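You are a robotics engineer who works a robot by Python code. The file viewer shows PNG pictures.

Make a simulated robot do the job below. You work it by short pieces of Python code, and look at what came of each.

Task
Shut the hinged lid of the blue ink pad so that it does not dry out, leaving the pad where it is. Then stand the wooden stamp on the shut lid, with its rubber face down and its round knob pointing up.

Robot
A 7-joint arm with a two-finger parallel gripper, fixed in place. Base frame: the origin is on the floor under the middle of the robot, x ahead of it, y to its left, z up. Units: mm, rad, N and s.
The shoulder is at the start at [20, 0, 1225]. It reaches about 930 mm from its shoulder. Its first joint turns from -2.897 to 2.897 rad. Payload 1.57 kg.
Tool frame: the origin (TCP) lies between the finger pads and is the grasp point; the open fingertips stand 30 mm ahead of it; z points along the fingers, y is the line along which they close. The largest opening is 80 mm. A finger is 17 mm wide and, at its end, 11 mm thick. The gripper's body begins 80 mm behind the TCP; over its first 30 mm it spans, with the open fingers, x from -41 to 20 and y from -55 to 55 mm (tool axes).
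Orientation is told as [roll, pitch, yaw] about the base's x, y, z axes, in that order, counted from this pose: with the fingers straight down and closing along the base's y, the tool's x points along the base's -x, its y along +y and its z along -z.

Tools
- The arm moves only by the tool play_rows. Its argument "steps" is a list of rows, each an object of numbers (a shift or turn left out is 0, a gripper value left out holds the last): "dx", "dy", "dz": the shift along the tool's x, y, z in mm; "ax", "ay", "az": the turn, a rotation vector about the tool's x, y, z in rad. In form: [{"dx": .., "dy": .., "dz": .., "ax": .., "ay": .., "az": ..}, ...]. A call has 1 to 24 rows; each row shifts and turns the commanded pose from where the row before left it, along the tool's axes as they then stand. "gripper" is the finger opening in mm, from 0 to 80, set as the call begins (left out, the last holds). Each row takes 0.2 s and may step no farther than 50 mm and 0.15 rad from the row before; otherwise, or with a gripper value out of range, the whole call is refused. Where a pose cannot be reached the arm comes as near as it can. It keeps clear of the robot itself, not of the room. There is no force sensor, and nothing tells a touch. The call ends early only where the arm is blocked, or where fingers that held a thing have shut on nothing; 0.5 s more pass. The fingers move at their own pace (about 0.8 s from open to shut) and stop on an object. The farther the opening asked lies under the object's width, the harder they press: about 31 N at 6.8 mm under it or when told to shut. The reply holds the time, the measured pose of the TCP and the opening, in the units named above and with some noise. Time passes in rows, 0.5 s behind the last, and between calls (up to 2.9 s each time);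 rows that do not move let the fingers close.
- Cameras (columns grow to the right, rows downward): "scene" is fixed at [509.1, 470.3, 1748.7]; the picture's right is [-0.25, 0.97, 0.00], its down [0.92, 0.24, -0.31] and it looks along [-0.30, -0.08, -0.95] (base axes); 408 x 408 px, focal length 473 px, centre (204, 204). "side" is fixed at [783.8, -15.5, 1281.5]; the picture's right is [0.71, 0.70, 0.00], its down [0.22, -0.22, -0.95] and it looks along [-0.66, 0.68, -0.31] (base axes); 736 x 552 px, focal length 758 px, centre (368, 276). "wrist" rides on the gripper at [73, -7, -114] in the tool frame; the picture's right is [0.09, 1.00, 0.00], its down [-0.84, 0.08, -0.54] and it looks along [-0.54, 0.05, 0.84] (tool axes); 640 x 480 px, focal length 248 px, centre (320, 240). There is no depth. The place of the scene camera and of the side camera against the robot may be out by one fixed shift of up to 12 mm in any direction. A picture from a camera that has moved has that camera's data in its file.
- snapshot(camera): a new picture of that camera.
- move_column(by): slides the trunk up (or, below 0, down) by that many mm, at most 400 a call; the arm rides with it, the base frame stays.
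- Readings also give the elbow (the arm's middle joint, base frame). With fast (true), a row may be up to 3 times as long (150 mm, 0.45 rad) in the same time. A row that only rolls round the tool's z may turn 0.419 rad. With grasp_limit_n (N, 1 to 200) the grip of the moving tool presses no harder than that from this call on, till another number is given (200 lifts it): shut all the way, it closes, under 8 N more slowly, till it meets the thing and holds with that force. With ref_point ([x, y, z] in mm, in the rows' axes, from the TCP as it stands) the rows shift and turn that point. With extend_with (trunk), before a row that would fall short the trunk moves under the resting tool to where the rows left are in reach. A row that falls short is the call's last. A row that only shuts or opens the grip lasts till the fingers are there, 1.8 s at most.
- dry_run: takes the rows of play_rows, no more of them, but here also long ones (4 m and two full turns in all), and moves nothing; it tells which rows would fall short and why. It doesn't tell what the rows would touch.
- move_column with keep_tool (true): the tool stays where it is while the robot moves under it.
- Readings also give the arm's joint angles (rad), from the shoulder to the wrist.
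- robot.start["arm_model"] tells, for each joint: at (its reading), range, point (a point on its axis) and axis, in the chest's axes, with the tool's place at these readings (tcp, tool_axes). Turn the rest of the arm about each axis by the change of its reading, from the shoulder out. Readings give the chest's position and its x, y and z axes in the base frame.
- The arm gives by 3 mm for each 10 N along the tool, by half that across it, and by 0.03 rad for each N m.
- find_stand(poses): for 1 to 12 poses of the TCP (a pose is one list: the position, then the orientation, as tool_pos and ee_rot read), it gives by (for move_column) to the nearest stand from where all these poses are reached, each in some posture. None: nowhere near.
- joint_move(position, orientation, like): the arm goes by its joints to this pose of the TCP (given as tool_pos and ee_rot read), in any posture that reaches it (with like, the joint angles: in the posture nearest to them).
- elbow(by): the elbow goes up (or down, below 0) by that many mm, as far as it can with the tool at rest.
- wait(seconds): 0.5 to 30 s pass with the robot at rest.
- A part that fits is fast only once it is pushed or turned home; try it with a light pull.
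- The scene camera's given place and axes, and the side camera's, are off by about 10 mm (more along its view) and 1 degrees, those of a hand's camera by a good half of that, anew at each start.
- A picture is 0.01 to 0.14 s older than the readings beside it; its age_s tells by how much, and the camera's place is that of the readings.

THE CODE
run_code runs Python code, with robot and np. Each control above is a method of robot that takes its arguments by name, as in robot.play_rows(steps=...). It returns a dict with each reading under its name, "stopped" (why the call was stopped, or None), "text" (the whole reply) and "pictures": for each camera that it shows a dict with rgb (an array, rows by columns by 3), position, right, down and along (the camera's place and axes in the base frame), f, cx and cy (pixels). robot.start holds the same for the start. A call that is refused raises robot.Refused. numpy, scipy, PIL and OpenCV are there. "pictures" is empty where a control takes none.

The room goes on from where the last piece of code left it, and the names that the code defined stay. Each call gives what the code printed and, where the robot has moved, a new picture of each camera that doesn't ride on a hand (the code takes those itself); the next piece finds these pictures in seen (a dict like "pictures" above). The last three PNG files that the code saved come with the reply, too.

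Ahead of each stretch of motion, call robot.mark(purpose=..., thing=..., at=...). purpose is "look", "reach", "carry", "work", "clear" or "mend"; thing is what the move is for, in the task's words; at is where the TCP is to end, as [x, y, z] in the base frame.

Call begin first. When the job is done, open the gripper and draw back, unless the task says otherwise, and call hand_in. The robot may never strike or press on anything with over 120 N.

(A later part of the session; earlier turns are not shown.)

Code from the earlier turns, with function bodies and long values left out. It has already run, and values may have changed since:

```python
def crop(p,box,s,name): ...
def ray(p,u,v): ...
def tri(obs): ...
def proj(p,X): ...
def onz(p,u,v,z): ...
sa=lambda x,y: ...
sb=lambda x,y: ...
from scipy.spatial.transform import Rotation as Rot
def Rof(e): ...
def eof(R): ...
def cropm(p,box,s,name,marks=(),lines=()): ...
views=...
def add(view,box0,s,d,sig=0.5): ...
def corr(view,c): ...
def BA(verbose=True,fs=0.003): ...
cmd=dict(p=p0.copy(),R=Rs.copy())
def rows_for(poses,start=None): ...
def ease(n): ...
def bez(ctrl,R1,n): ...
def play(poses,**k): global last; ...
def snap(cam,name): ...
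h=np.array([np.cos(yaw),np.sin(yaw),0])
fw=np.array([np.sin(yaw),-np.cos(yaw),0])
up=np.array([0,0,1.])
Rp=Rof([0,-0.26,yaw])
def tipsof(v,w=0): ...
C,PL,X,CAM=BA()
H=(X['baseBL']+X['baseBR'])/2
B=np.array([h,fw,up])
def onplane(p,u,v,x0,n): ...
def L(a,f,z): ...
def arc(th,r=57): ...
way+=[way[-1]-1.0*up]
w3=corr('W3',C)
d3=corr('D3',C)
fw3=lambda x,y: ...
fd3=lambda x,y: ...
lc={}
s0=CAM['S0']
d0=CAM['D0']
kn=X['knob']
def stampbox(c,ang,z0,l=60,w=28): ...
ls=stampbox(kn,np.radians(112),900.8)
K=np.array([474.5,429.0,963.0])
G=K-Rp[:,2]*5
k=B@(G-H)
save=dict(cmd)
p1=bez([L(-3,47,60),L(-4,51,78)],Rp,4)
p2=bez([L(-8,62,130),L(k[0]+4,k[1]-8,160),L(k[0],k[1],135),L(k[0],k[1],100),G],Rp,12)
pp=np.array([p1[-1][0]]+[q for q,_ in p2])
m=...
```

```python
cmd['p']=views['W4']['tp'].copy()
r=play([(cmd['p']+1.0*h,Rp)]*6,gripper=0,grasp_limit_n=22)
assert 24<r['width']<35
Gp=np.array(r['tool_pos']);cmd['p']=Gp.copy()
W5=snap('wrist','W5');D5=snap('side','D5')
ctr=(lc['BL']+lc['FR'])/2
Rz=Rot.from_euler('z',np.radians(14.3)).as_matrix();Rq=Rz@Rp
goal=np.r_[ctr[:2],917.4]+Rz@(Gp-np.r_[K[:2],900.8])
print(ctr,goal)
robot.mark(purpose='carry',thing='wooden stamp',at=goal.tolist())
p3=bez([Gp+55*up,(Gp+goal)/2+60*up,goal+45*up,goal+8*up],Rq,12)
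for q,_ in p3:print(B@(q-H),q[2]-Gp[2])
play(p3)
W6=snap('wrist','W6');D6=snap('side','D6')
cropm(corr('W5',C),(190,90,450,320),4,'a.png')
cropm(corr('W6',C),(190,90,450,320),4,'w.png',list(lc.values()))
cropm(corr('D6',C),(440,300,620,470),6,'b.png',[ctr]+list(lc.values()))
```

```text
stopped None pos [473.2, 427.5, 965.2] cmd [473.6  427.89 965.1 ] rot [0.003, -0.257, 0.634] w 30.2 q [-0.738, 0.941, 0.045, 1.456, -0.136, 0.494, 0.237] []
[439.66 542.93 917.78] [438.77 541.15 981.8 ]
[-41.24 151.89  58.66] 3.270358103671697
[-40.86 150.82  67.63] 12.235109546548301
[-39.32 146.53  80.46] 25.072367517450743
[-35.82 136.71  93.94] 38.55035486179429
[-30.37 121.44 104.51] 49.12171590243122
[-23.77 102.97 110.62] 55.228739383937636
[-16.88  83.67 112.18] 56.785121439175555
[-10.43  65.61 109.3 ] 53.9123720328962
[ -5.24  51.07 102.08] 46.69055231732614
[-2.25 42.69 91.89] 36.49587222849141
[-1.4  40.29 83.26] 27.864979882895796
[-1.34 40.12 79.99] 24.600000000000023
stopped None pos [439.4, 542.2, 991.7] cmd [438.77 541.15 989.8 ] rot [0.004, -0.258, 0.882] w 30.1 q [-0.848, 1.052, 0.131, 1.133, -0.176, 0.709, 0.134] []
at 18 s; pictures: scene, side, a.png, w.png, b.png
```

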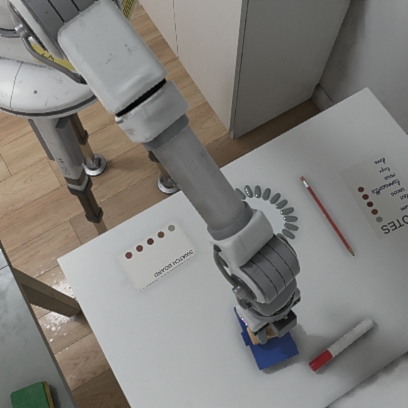

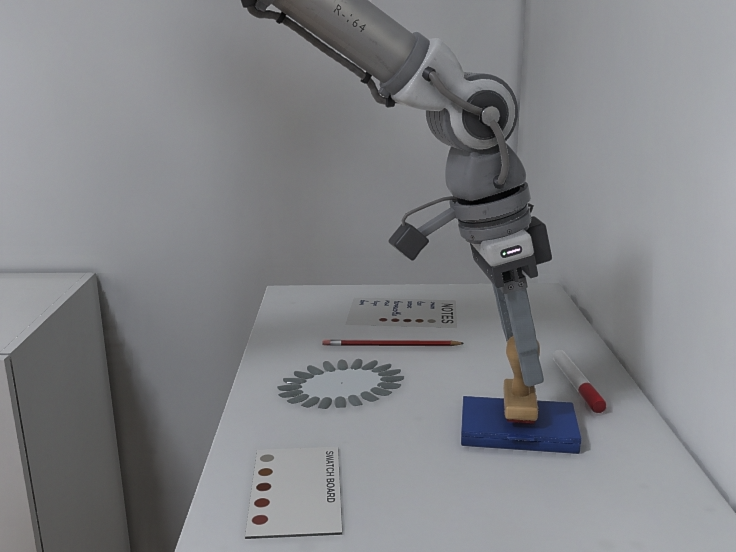

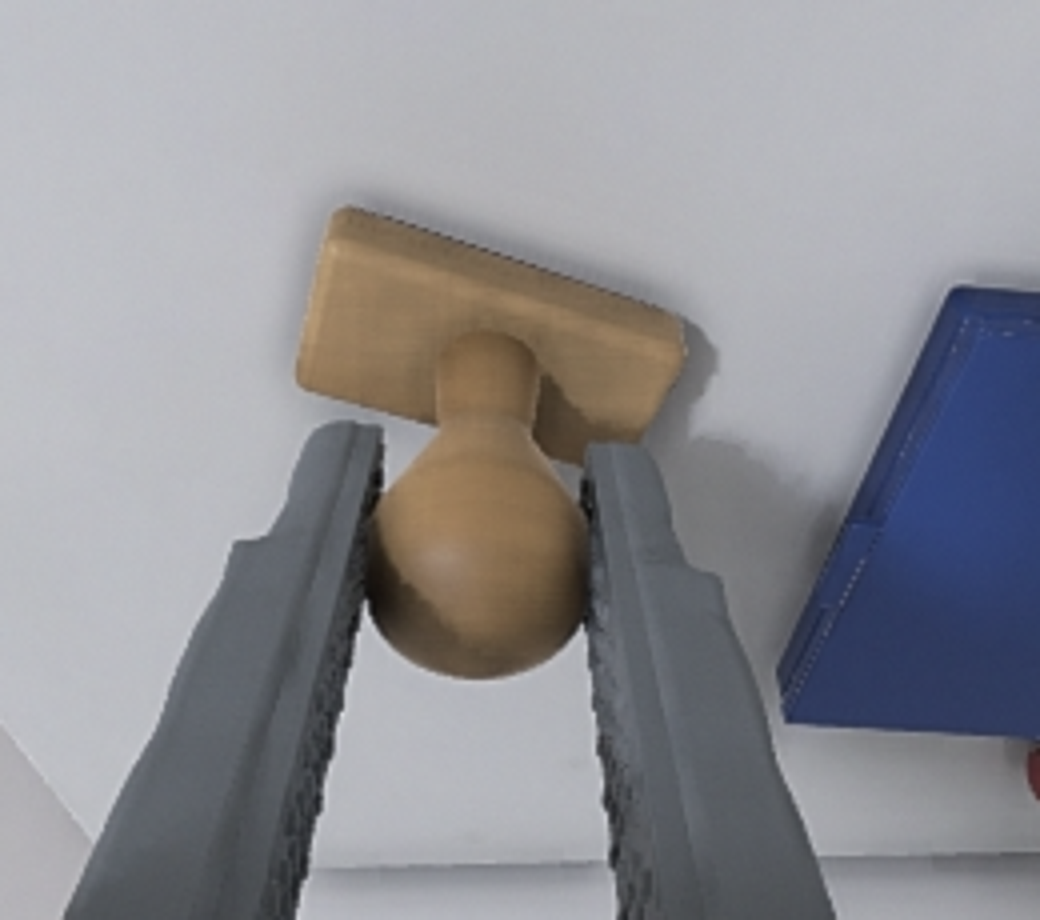

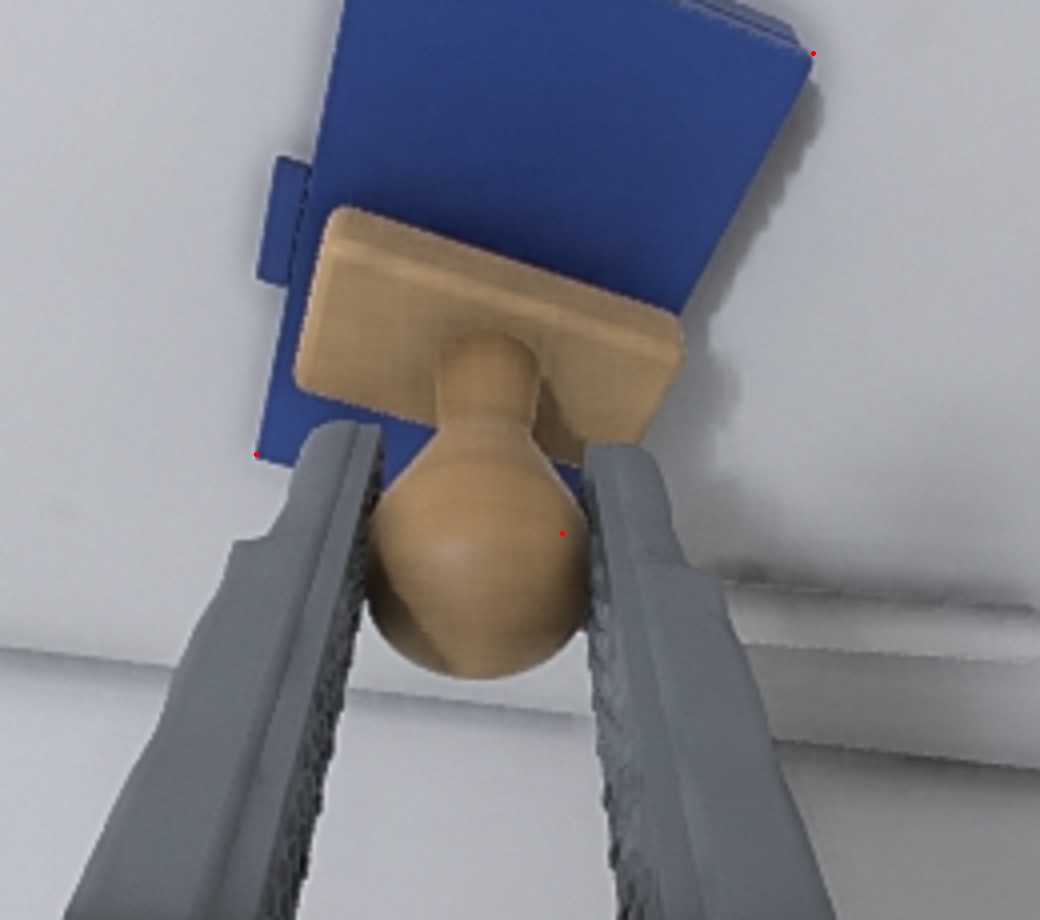

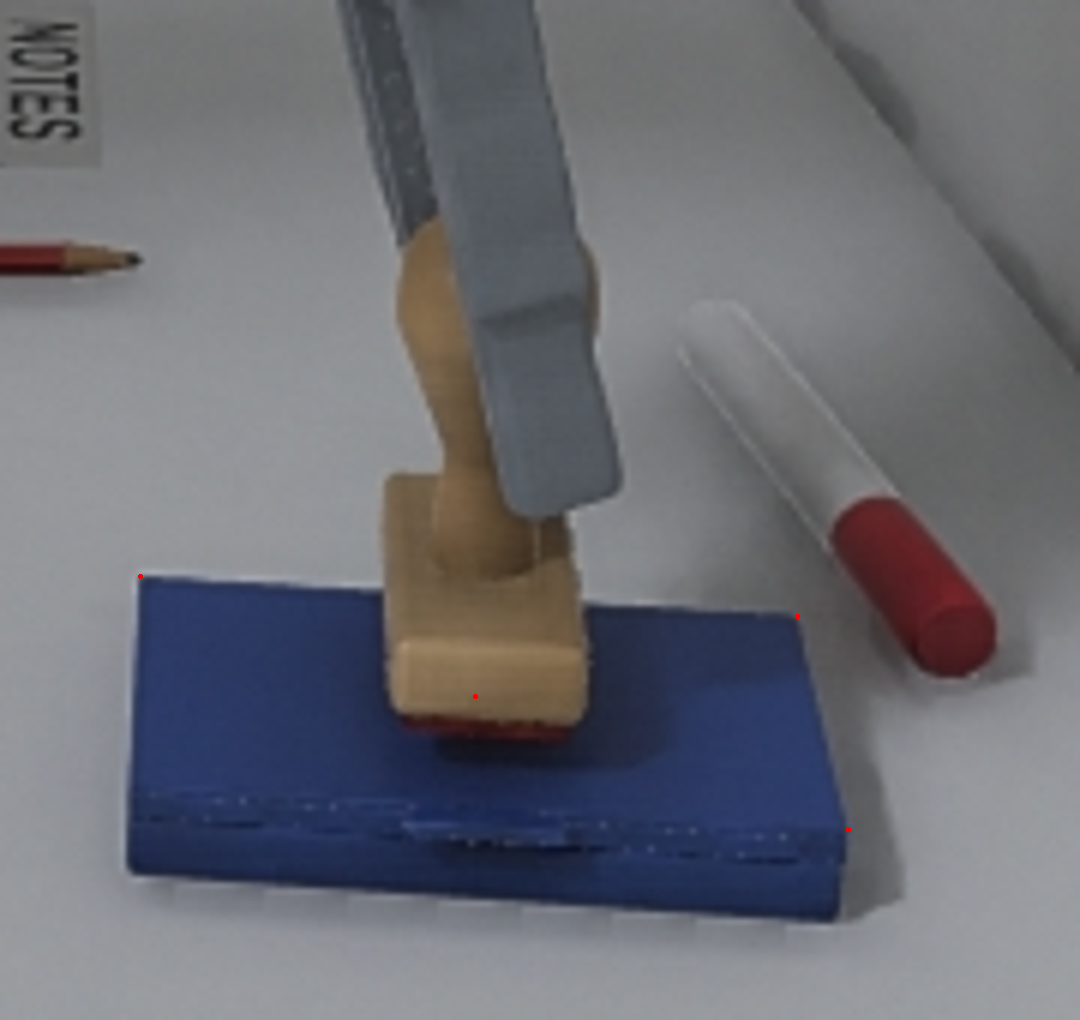

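```python
cmd['p']=views['W6']['tp'].copy()
robot.mark(purpose='carry',thing='wooden stamp',at=goal.tolist())
play(bez([goal-0.9*up],Rq,4))
W7=snap('wrist','W7');D7=snap('side','D7')
print(views['W7']['tp'])
cropm(corr('W7',C),(190,90,450,320),4,'w.png',list(lc.values()))
cropm(corr('D7',C),(440,300,620,470),6,'b.png',[ctr+29*fw+13*h,ctr+29*fw-13*h]+list(lc.values()))
```

```text
stopped None pos [438.4, 541.0, 982.6] cmd [438.77 541.15 980.9 ] rot [0.004, -0.26, 0.882] w 30.1 q [-0.846, 1.065, 0.129, 1.133, -0.176, 0.695, 0.133] []
[438.4 541.  982.6]
at 19 s; pictures: scene, side, w.png, b.png
```

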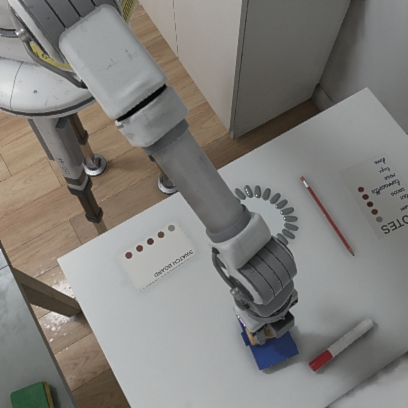

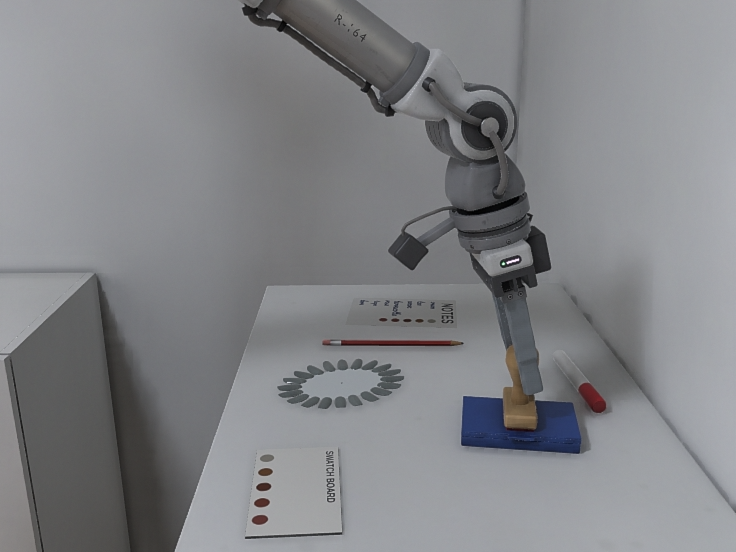

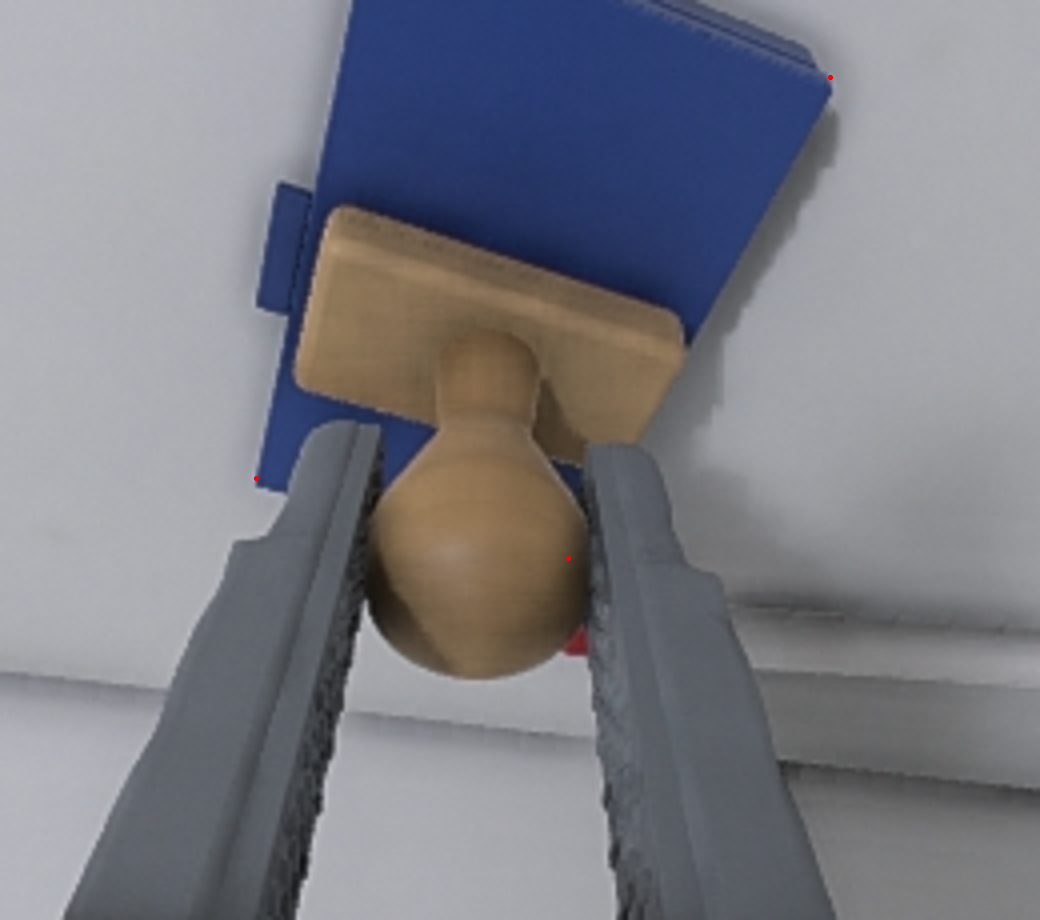

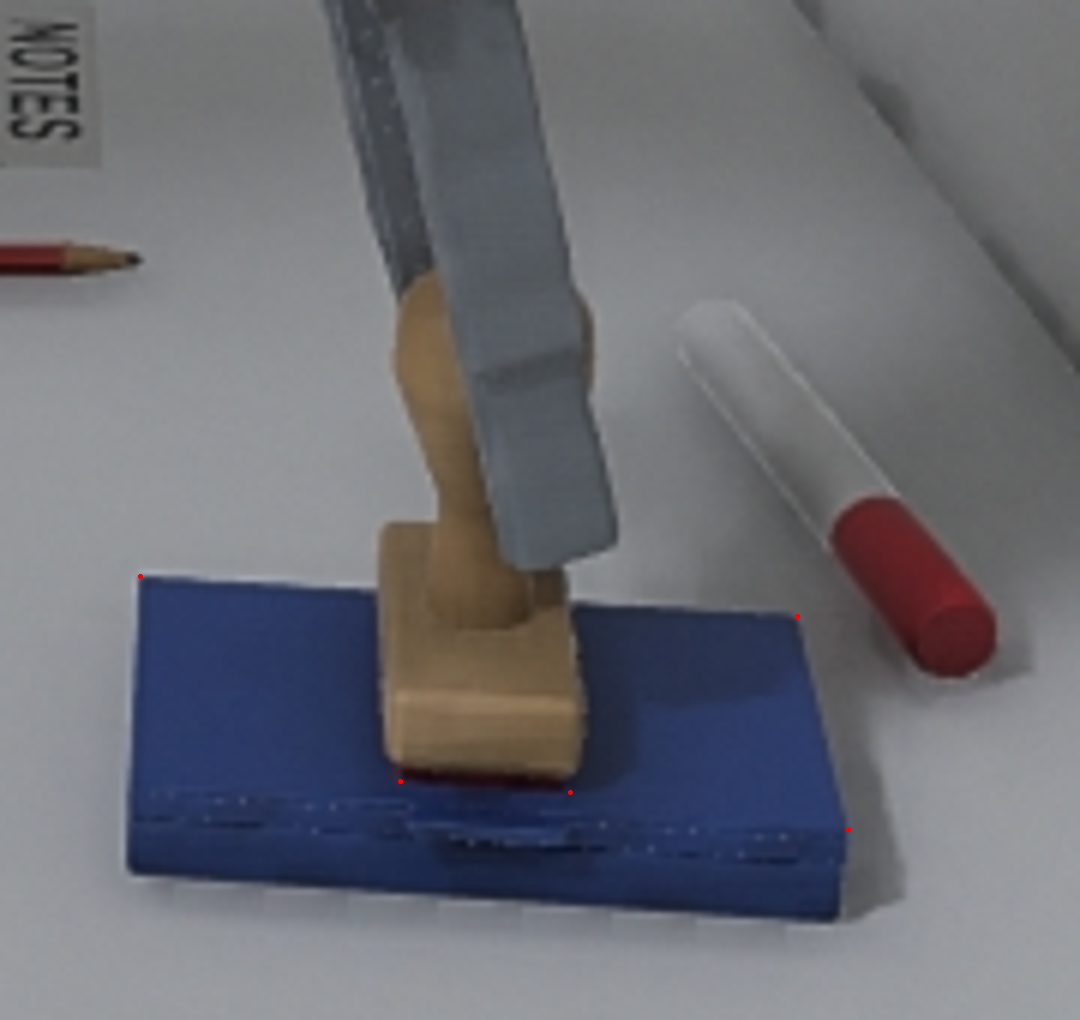

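```python
cmd['p']=views['W7']['tp'].copy()
end=cmd['p']-Rq[:,2]*150
robot.mark(purpose='clear',thing='wooden stamp',at=end.tolist())
r=play([(cmd['p'].copy(),Rq)]*2,gripper=70)
assert r['width']>55
play(bez([end],Rq,8))
W8=snap('wrist','W8');D8=snap('side','D8');S8=snap('scene','S8')
cropm(corr('W8',C),(220,40,420,200),5,'w.png')
cropm(corr('D8',C),(440,300,620,470),6,'b.png',list(lc.values()))
```

```text
stopped None pos [437.9, 541.1, 979.3] cmd [438.4 541.  982.6] rot [0.004, -0.26, 0.882] w 70.3 q [-0.846, 1.066, 0.129, 1.136, -0.176, 0.688, 0.133] []
stopped None pos [413.9, 511.8, 1124.0] cmd [ 414.03  511.12 1127.56] rot [0.004, -0.26, 0.882] w 70.3 q [-0.826, 0.749, 0.155, 1.304, -0.152, 0.84, 0.129] []
at 22 s; pictures: scene, side, w.png, b.png
```

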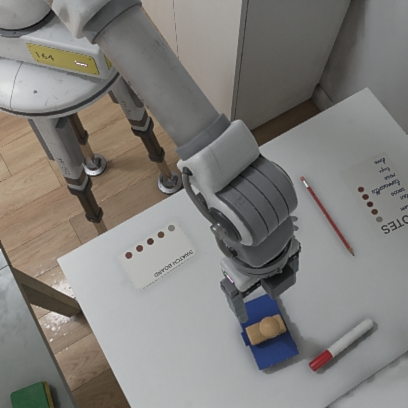

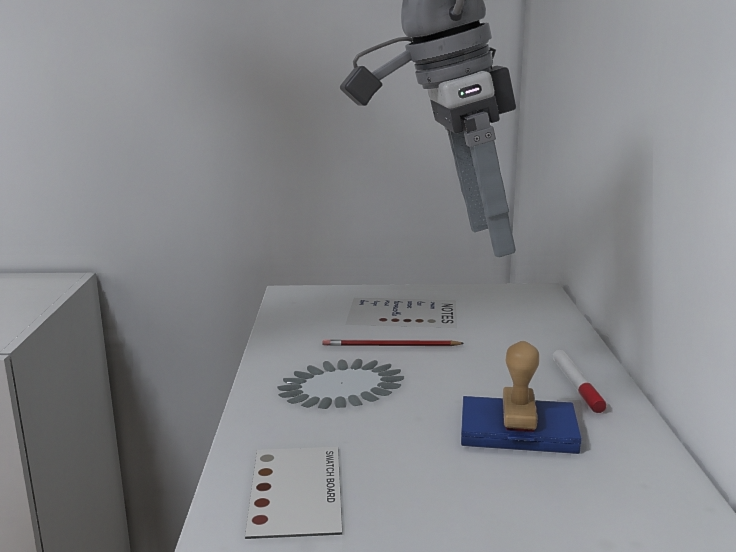

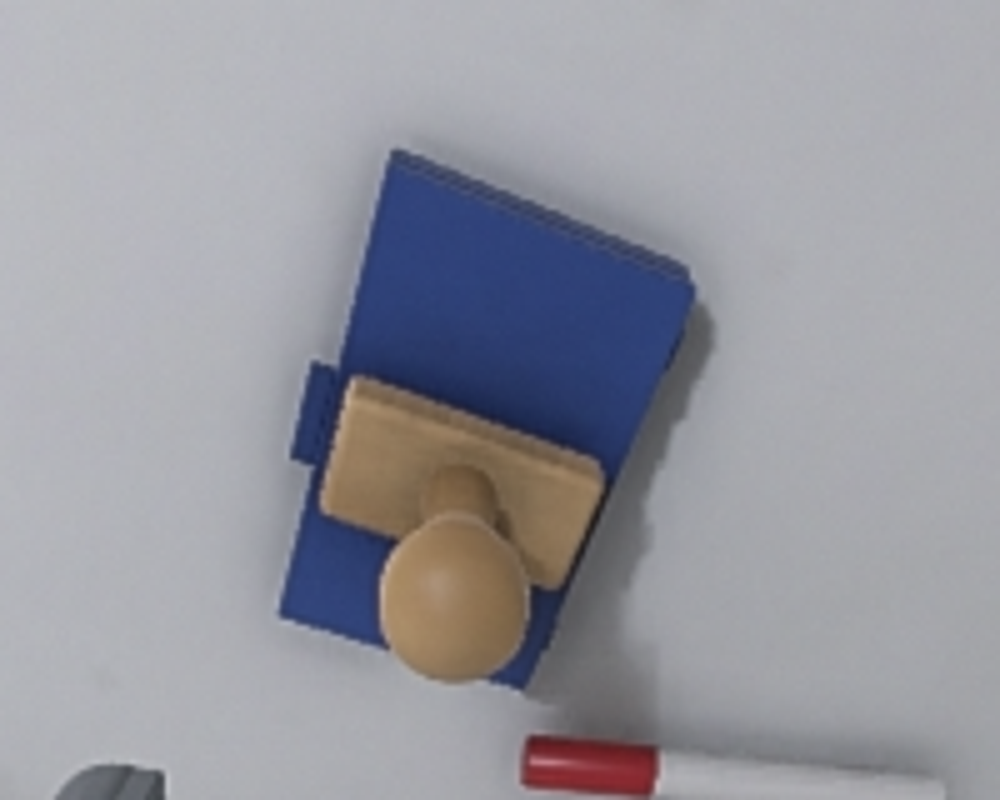

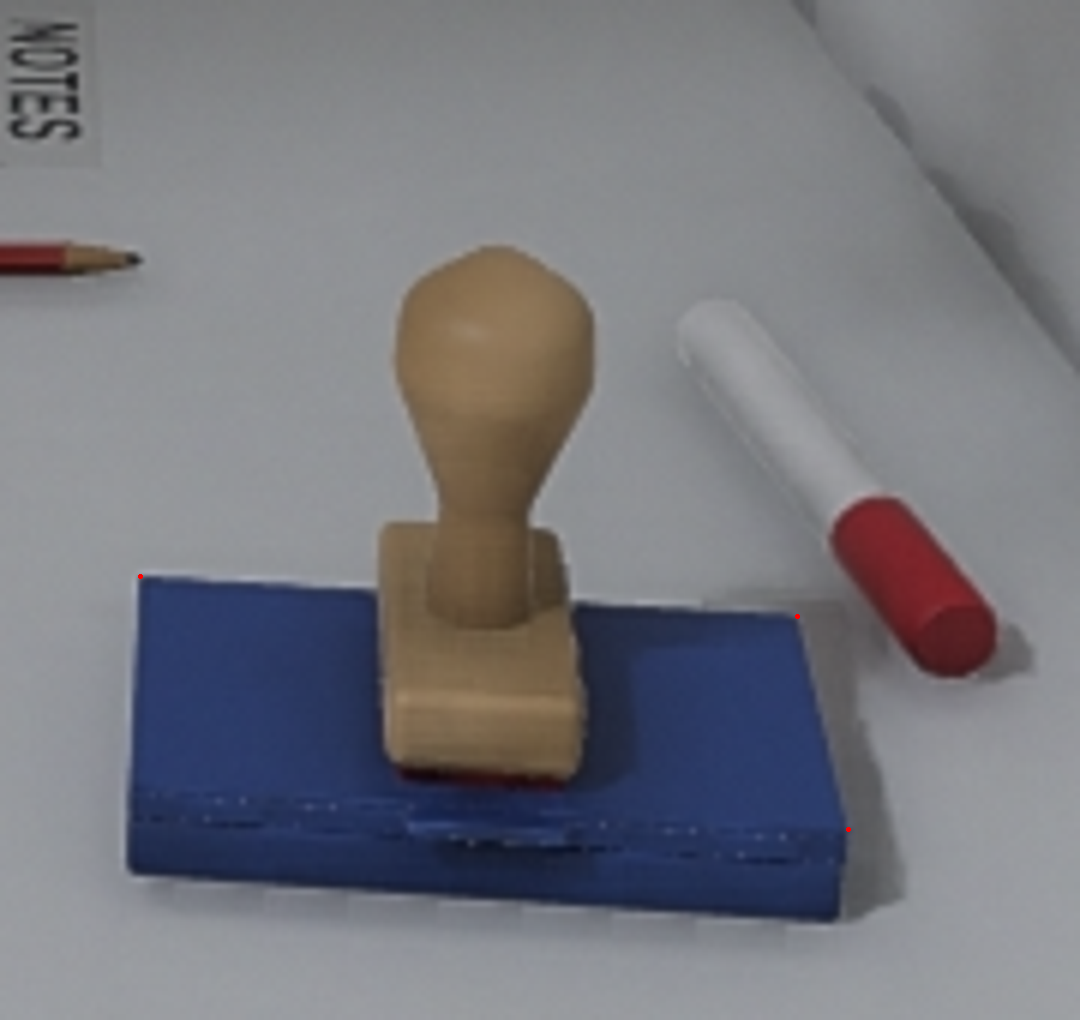

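Request:
hand_in()

```text
Handed in.
```

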